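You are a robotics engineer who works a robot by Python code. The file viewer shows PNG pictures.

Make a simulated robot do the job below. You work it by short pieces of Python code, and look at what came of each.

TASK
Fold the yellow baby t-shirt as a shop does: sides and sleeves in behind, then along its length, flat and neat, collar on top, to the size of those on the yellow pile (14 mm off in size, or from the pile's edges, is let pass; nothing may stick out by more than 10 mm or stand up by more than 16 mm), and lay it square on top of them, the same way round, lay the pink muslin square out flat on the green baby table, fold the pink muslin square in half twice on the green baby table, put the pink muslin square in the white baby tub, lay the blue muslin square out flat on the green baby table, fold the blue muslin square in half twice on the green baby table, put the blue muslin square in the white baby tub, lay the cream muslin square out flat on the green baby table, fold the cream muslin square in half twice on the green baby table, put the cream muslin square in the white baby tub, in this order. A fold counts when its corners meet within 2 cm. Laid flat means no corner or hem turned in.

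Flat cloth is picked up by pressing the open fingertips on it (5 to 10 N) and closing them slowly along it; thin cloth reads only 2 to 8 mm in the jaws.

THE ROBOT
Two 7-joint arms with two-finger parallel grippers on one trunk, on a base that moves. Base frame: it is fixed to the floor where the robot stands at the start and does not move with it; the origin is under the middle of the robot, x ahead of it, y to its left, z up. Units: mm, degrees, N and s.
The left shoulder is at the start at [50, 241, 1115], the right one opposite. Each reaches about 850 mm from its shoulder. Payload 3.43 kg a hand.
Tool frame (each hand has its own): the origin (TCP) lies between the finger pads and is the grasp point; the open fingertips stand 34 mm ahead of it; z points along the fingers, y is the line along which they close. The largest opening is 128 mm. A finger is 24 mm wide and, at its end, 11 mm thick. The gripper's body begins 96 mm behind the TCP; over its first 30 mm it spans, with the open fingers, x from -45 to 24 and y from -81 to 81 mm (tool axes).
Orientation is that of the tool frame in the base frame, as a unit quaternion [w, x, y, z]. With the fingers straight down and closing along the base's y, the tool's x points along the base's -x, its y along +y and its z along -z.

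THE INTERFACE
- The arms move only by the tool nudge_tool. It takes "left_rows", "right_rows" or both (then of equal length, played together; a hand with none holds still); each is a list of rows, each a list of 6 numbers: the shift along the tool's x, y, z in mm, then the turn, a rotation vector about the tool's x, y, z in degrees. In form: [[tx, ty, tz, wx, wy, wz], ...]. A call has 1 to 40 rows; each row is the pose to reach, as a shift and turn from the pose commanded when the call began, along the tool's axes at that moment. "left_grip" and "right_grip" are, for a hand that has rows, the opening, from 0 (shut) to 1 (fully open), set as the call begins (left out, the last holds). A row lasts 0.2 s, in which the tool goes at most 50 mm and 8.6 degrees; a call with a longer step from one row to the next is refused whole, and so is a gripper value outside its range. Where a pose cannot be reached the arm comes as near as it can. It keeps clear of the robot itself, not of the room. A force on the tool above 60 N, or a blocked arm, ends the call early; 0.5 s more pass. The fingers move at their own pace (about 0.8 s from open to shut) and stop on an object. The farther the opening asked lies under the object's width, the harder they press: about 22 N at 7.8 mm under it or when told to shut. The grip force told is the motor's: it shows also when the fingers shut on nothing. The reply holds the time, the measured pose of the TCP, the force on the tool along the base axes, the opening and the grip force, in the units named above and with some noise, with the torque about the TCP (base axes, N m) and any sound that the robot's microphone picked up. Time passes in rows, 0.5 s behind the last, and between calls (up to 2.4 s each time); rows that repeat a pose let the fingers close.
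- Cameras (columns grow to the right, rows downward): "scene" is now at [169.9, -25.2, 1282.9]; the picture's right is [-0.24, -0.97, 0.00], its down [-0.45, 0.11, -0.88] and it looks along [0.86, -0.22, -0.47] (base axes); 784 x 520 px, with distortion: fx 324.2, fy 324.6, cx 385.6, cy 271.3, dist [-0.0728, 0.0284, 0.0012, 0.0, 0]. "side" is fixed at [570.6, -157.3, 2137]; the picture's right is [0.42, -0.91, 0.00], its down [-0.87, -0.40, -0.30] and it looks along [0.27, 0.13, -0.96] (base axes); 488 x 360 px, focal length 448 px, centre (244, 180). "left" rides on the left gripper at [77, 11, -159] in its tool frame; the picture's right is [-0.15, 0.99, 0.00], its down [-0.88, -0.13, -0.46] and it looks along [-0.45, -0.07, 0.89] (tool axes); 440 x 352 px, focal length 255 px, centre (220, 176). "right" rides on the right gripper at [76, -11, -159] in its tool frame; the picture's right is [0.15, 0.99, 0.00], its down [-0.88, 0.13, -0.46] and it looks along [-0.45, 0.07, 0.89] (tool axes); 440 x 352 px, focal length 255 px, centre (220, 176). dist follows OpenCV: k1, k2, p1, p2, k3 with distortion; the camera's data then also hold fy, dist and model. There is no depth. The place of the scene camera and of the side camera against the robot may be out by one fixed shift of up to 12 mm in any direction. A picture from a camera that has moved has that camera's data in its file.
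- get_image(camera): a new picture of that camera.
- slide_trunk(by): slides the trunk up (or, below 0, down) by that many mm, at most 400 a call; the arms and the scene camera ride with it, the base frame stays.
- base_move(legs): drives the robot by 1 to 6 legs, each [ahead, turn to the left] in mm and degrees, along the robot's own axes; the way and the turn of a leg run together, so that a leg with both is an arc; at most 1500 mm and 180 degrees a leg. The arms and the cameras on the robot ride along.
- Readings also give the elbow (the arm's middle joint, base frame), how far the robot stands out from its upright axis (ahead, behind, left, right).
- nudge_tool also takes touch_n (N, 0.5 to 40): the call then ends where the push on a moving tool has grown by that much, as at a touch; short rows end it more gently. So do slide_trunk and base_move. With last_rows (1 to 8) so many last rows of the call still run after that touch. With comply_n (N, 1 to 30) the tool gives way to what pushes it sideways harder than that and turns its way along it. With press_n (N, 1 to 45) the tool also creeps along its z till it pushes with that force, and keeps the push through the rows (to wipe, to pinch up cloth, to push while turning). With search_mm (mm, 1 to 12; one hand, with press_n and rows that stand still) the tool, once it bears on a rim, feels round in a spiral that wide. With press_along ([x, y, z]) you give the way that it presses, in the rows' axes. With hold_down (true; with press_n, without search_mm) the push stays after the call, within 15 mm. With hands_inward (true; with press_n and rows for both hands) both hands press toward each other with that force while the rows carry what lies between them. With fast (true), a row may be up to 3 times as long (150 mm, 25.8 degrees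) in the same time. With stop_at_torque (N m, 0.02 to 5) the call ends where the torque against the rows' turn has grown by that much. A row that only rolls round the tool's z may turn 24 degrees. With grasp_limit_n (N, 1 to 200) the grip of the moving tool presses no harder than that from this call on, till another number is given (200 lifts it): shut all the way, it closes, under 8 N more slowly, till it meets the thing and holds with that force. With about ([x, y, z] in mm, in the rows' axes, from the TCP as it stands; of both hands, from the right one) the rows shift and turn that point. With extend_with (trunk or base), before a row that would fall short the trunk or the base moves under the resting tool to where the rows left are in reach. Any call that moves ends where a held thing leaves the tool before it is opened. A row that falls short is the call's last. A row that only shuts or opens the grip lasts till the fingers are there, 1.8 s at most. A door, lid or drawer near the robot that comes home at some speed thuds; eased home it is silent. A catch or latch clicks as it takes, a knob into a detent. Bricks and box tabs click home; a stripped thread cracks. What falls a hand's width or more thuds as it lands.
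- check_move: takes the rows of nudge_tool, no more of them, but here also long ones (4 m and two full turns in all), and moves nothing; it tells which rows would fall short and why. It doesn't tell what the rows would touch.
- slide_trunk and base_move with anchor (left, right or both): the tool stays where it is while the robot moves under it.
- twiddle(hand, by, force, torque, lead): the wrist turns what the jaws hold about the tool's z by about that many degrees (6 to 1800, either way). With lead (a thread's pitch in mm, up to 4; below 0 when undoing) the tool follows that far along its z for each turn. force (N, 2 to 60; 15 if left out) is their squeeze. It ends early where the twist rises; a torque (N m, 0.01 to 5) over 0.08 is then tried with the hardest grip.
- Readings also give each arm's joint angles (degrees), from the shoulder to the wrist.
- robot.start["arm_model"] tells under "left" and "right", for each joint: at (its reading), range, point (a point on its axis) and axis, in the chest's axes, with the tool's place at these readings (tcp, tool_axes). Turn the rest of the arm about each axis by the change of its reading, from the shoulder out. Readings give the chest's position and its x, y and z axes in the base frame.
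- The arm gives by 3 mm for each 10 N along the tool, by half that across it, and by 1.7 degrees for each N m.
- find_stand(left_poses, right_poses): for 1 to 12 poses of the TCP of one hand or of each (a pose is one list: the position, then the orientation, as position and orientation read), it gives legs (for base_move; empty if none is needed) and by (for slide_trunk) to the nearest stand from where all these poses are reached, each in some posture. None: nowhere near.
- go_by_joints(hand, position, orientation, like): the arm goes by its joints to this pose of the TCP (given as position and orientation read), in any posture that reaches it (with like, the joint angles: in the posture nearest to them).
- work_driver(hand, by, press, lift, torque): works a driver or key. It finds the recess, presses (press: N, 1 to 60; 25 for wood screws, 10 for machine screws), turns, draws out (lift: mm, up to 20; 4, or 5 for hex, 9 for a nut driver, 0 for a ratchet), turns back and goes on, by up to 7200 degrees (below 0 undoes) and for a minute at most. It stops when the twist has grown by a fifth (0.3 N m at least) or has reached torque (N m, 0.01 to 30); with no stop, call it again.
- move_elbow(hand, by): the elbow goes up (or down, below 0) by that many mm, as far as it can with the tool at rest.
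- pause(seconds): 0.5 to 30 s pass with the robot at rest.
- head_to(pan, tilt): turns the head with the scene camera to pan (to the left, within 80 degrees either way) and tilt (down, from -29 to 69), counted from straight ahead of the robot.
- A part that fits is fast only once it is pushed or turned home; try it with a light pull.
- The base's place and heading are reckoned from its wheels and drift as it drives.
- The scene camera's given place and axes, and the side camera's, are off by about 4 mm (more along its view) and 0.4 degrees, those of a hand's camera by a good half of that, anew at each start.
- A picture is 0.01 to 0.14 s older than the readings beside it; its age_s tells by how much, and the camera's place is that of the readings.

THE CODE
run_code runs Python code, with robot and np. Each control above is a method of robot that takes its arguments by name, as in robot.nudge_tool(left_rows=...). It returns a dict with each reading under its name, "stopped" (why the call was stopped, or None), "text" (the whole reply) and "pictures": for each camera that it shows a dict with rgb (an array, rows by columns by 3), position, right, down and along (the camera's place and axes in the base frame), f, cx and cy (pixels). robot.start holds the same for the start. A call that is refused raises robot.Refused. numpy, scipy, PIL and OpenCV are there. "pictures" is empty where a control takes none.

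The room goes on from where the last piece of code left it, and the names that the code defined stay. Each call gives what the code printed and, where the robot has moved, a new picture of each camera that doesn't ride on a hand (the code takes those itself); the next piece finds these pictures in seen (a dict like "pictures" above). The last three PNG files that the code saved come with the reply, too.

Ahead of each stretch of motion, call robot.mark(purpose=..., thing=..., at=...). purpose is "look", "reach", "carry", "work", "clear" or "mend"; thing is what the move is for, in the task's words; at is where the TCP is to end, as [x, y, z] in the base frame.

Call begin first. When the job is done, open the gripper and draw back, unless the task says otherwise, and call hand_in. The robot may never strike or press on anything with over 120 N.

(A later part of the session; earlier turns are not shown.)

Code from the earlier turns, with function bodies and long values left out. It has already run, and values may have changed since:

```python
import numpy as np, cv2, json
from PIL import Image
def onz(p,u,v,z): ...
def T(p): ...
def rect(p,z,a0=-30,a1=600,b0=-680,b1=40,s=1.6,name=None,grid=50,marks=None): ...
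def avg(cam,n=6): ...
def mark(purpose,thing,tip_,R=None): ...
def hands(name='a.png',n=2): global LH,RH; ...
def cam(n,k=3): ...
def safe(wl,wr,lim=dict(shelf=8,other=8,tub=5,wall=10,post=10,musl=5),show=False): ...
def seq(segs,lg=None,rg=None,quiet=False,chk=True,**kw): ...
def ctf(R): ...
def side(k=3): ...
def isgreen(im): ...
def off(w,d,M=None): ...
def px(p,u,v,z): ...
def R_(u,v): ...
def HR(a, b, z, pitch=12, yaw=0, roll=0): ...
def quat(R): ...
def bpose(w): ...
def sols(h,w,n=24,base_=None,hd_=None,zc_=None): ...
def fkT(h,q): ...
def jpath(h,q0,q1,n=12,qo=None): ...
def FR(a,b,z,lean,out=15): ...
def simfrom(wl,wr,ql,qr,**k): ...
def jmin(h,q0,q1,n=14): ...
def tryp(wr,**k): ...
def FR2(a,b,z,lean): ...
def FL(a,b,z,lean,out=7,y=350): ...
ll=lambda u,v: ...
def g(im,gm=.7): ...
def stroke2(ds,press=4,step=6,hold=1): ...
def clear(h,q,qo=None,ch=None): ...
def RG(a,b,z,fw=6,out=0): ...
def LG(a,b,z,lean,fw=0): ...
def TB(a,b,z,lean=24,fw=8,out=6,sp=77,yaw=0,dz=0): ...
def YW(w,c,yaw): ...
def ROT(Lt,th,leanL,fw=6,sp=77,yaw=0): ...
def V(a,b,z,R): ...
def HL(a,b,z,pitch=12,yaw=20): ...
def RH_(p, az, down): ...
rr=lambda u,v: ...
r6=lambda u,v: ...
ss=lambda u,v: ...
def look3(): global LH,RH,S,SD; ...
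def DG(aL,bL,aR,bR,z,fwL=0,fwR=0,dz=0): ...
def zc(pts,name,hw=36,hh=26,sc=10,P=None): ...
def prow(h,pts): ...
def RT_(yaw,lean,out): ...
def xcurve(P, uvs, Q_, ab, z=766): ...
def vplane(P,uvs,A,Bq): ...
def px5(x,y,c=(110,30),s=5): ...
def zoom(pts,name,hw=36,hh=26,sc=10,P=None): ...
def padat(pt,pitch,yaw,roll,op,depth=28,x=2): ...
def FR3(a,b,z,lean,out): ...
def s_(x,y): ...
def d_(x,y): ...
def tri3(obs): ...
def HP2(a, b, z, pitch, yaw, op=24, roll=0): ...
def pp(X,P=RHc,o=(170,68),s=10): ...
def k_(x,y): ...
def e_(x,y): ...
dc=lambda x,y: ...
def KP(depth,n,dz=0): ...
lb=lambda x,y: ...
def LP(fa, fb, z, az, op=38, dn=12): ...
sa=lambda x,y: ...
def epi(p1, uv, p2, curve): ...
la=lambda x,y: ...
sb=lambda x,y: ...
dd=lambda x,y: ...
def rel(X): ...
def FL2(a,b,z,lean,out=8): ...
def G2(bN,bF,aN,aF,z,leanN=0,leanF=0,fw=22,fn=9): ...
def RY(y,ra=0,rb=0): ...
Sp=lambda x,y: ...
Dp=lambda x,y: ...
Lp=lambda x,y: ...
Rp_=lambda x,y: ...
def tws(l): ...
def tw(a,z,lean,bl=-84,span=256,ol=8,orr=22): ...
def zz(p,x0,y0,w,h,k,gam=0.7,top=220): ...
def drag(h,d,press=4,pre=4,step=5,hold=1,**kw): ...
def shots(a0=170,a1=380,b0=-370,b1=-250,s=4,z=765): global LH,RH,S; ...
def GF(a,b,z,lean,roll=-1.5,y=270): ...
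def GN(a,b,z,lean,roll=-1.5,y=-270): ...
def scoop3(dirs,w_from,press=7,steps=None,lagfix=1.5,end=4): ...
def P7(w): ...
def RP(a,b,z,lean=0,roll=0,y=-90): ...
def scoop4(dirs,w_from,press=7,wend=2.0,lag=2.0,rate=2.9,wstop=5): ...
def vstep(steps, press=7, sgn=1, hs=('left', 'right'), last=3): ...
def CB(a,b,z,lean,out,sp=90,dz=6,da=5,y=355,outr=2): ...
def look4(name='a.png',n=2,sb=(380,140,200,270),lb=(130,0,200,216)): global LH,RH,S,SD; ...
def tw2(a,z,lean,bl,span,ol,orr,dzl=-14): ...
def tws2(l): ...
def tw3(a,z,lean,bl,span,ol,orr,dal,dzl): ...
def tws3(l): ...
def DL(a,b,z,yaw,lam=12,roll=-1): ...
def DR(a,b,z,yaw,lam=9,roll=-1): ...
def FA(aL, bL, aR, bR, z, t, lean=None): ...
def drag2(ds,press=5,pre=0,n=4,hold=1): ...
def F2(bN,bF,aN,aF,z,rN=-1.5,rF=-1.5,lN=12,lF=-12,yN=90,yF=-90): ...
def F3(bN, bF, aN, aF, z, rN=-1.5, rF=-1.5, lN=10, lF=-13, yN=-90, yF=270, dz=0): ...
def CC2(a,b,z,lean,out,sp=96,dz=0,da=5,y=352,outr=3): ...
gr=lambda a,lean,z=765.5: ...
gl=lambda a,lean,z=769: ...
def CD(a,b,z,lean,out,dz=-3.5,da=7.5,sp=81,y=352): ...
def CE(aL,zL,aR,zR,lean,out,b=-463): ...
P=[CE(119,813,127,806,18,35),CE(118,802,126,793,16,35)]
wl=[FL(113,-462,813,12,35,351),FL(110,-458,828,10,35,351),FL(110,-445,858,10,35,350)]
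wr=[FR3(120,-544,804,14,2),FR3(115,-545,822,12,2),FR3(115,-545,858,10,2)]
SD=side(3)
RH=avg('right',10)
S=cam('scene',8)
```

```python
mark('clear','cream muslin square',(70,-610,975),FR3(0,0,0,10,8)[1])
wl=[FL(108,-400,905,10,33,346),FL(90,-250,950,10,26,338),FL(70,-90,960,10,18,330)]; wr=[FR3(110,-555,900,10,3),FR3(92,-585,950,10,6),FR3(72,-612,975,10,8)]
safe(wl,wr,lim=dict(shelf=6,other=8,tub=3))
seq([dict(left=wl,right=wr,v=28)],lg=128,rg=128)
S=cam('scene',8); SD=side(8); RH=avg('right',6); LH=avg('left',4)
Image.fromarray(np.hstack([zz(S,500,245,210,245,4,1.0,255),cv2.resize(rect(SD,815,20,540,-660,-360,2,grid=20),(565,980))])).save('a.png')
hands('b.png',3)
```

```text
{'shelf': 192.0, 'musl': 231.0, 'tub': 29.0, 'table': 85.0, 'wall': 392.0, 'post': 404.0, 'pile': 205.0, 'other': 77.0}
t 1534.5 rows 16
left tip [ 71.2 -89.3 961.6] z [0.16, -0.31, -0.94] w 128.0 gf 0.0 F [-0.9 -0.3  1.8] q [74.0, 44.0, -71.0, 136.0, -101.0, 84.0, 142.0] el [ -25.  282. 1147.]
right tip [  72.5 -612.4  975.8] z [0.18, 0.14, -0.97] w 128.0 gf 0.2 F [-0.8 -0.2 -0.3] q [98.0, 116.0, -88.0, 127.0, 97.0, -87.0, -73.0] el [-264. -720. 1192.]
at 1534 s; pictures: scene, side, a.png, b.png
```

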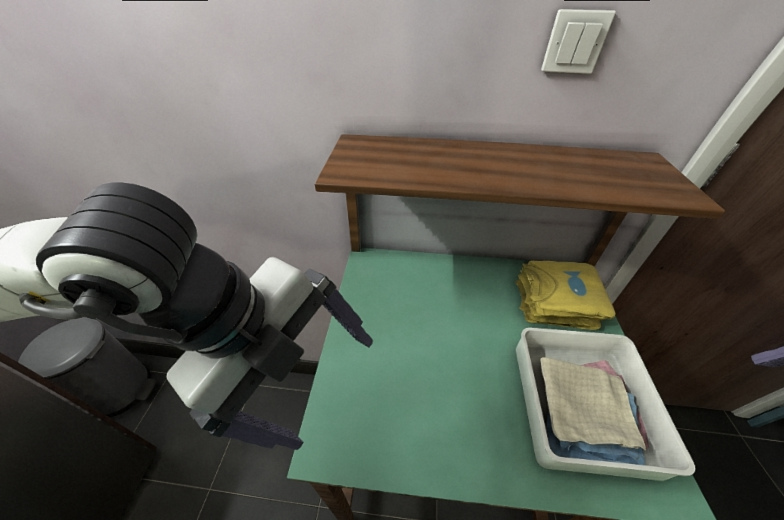

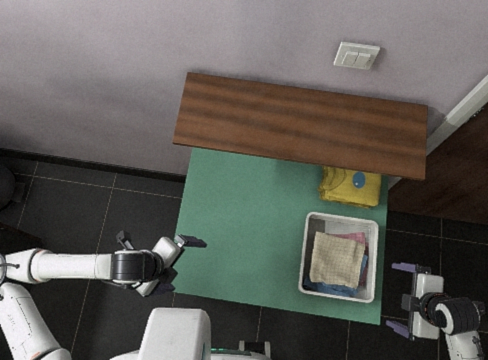

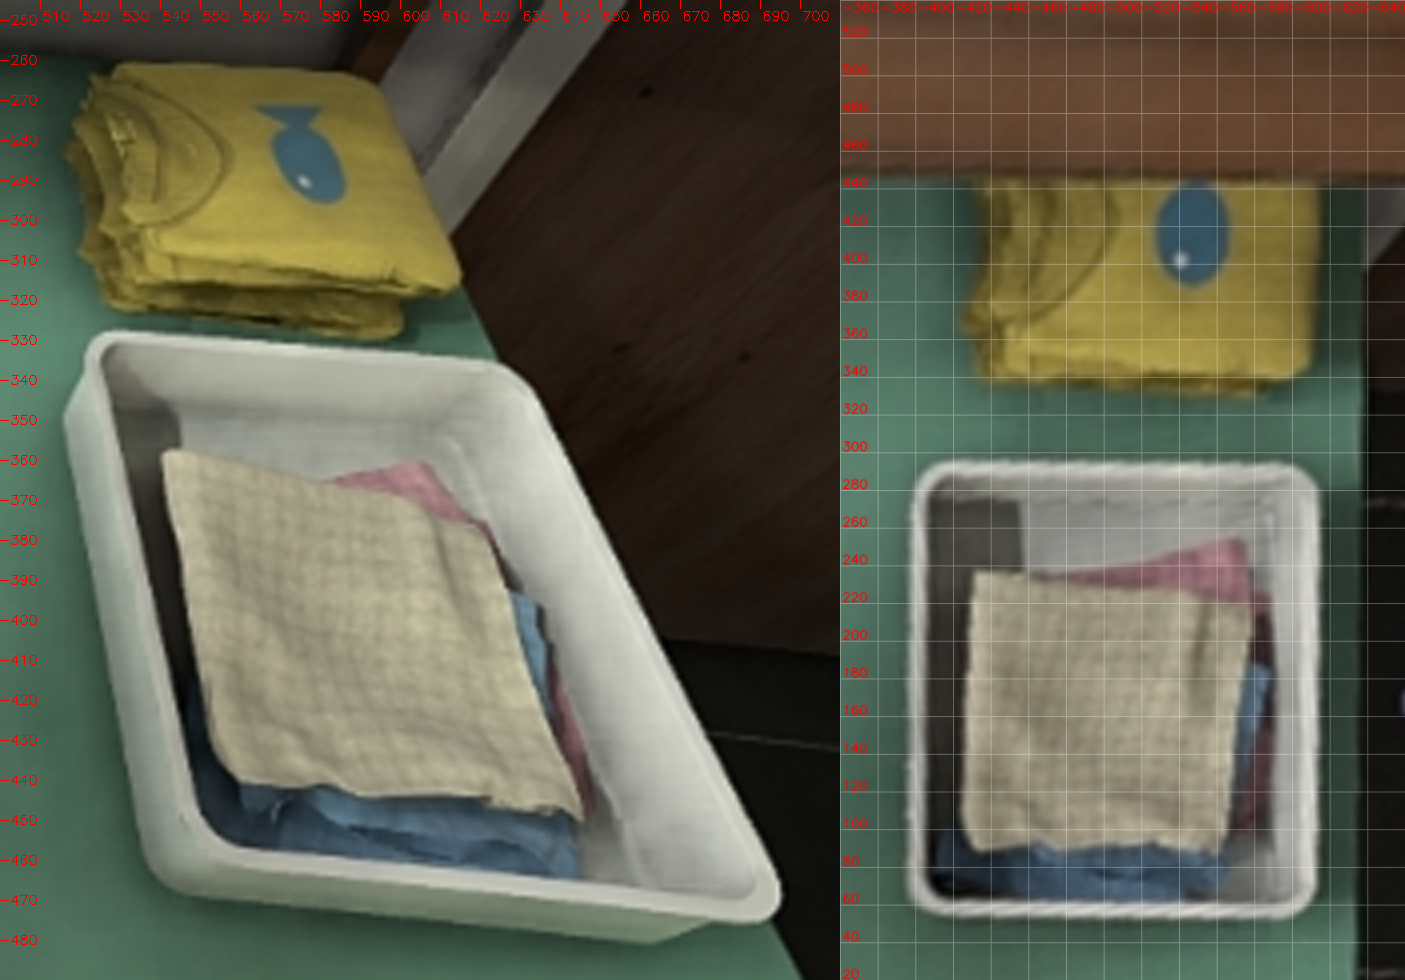

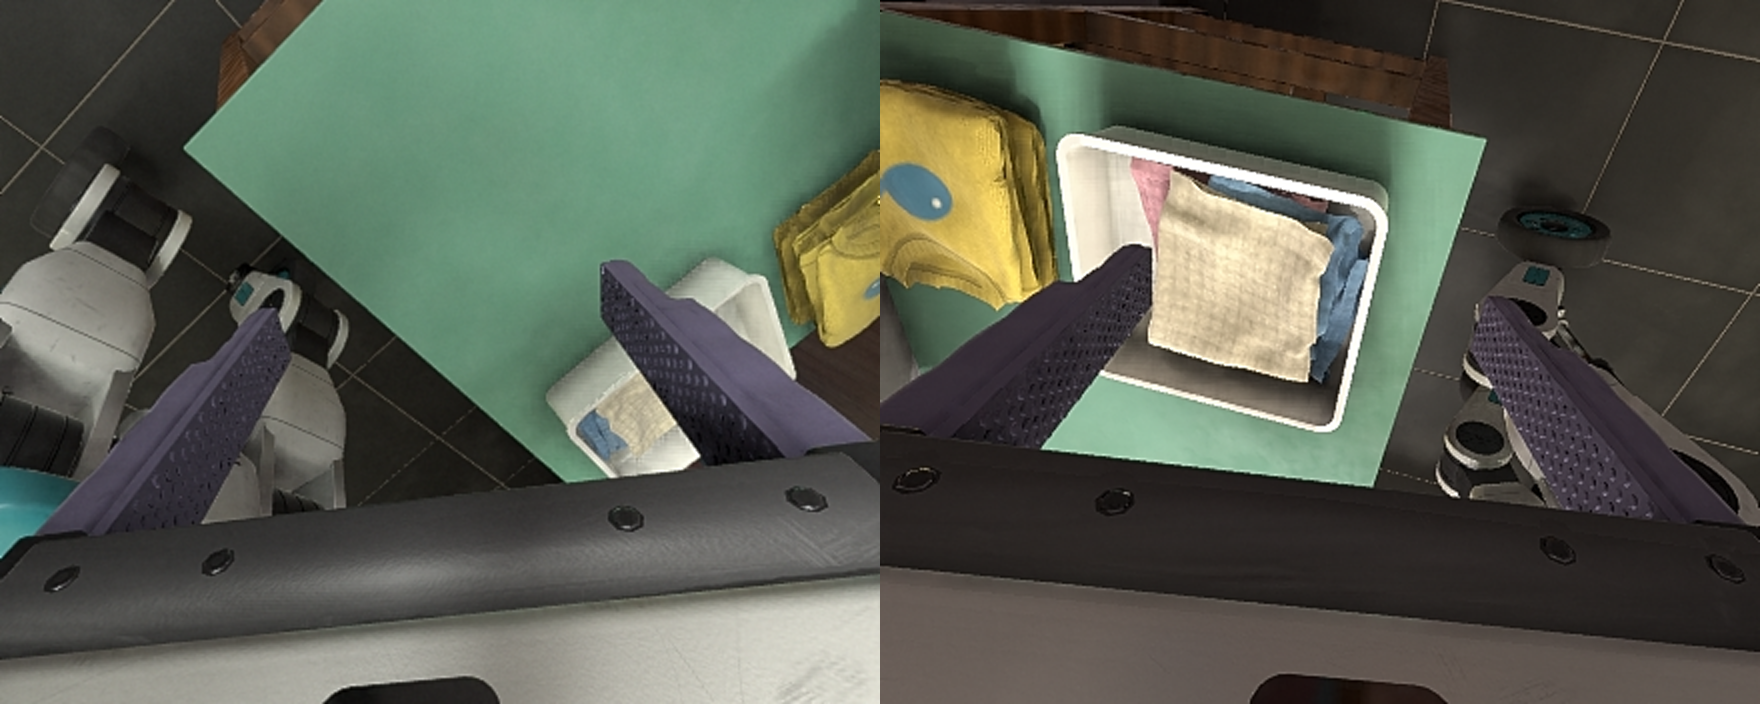

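Request:
hand_in()

```text
Handed in.
```

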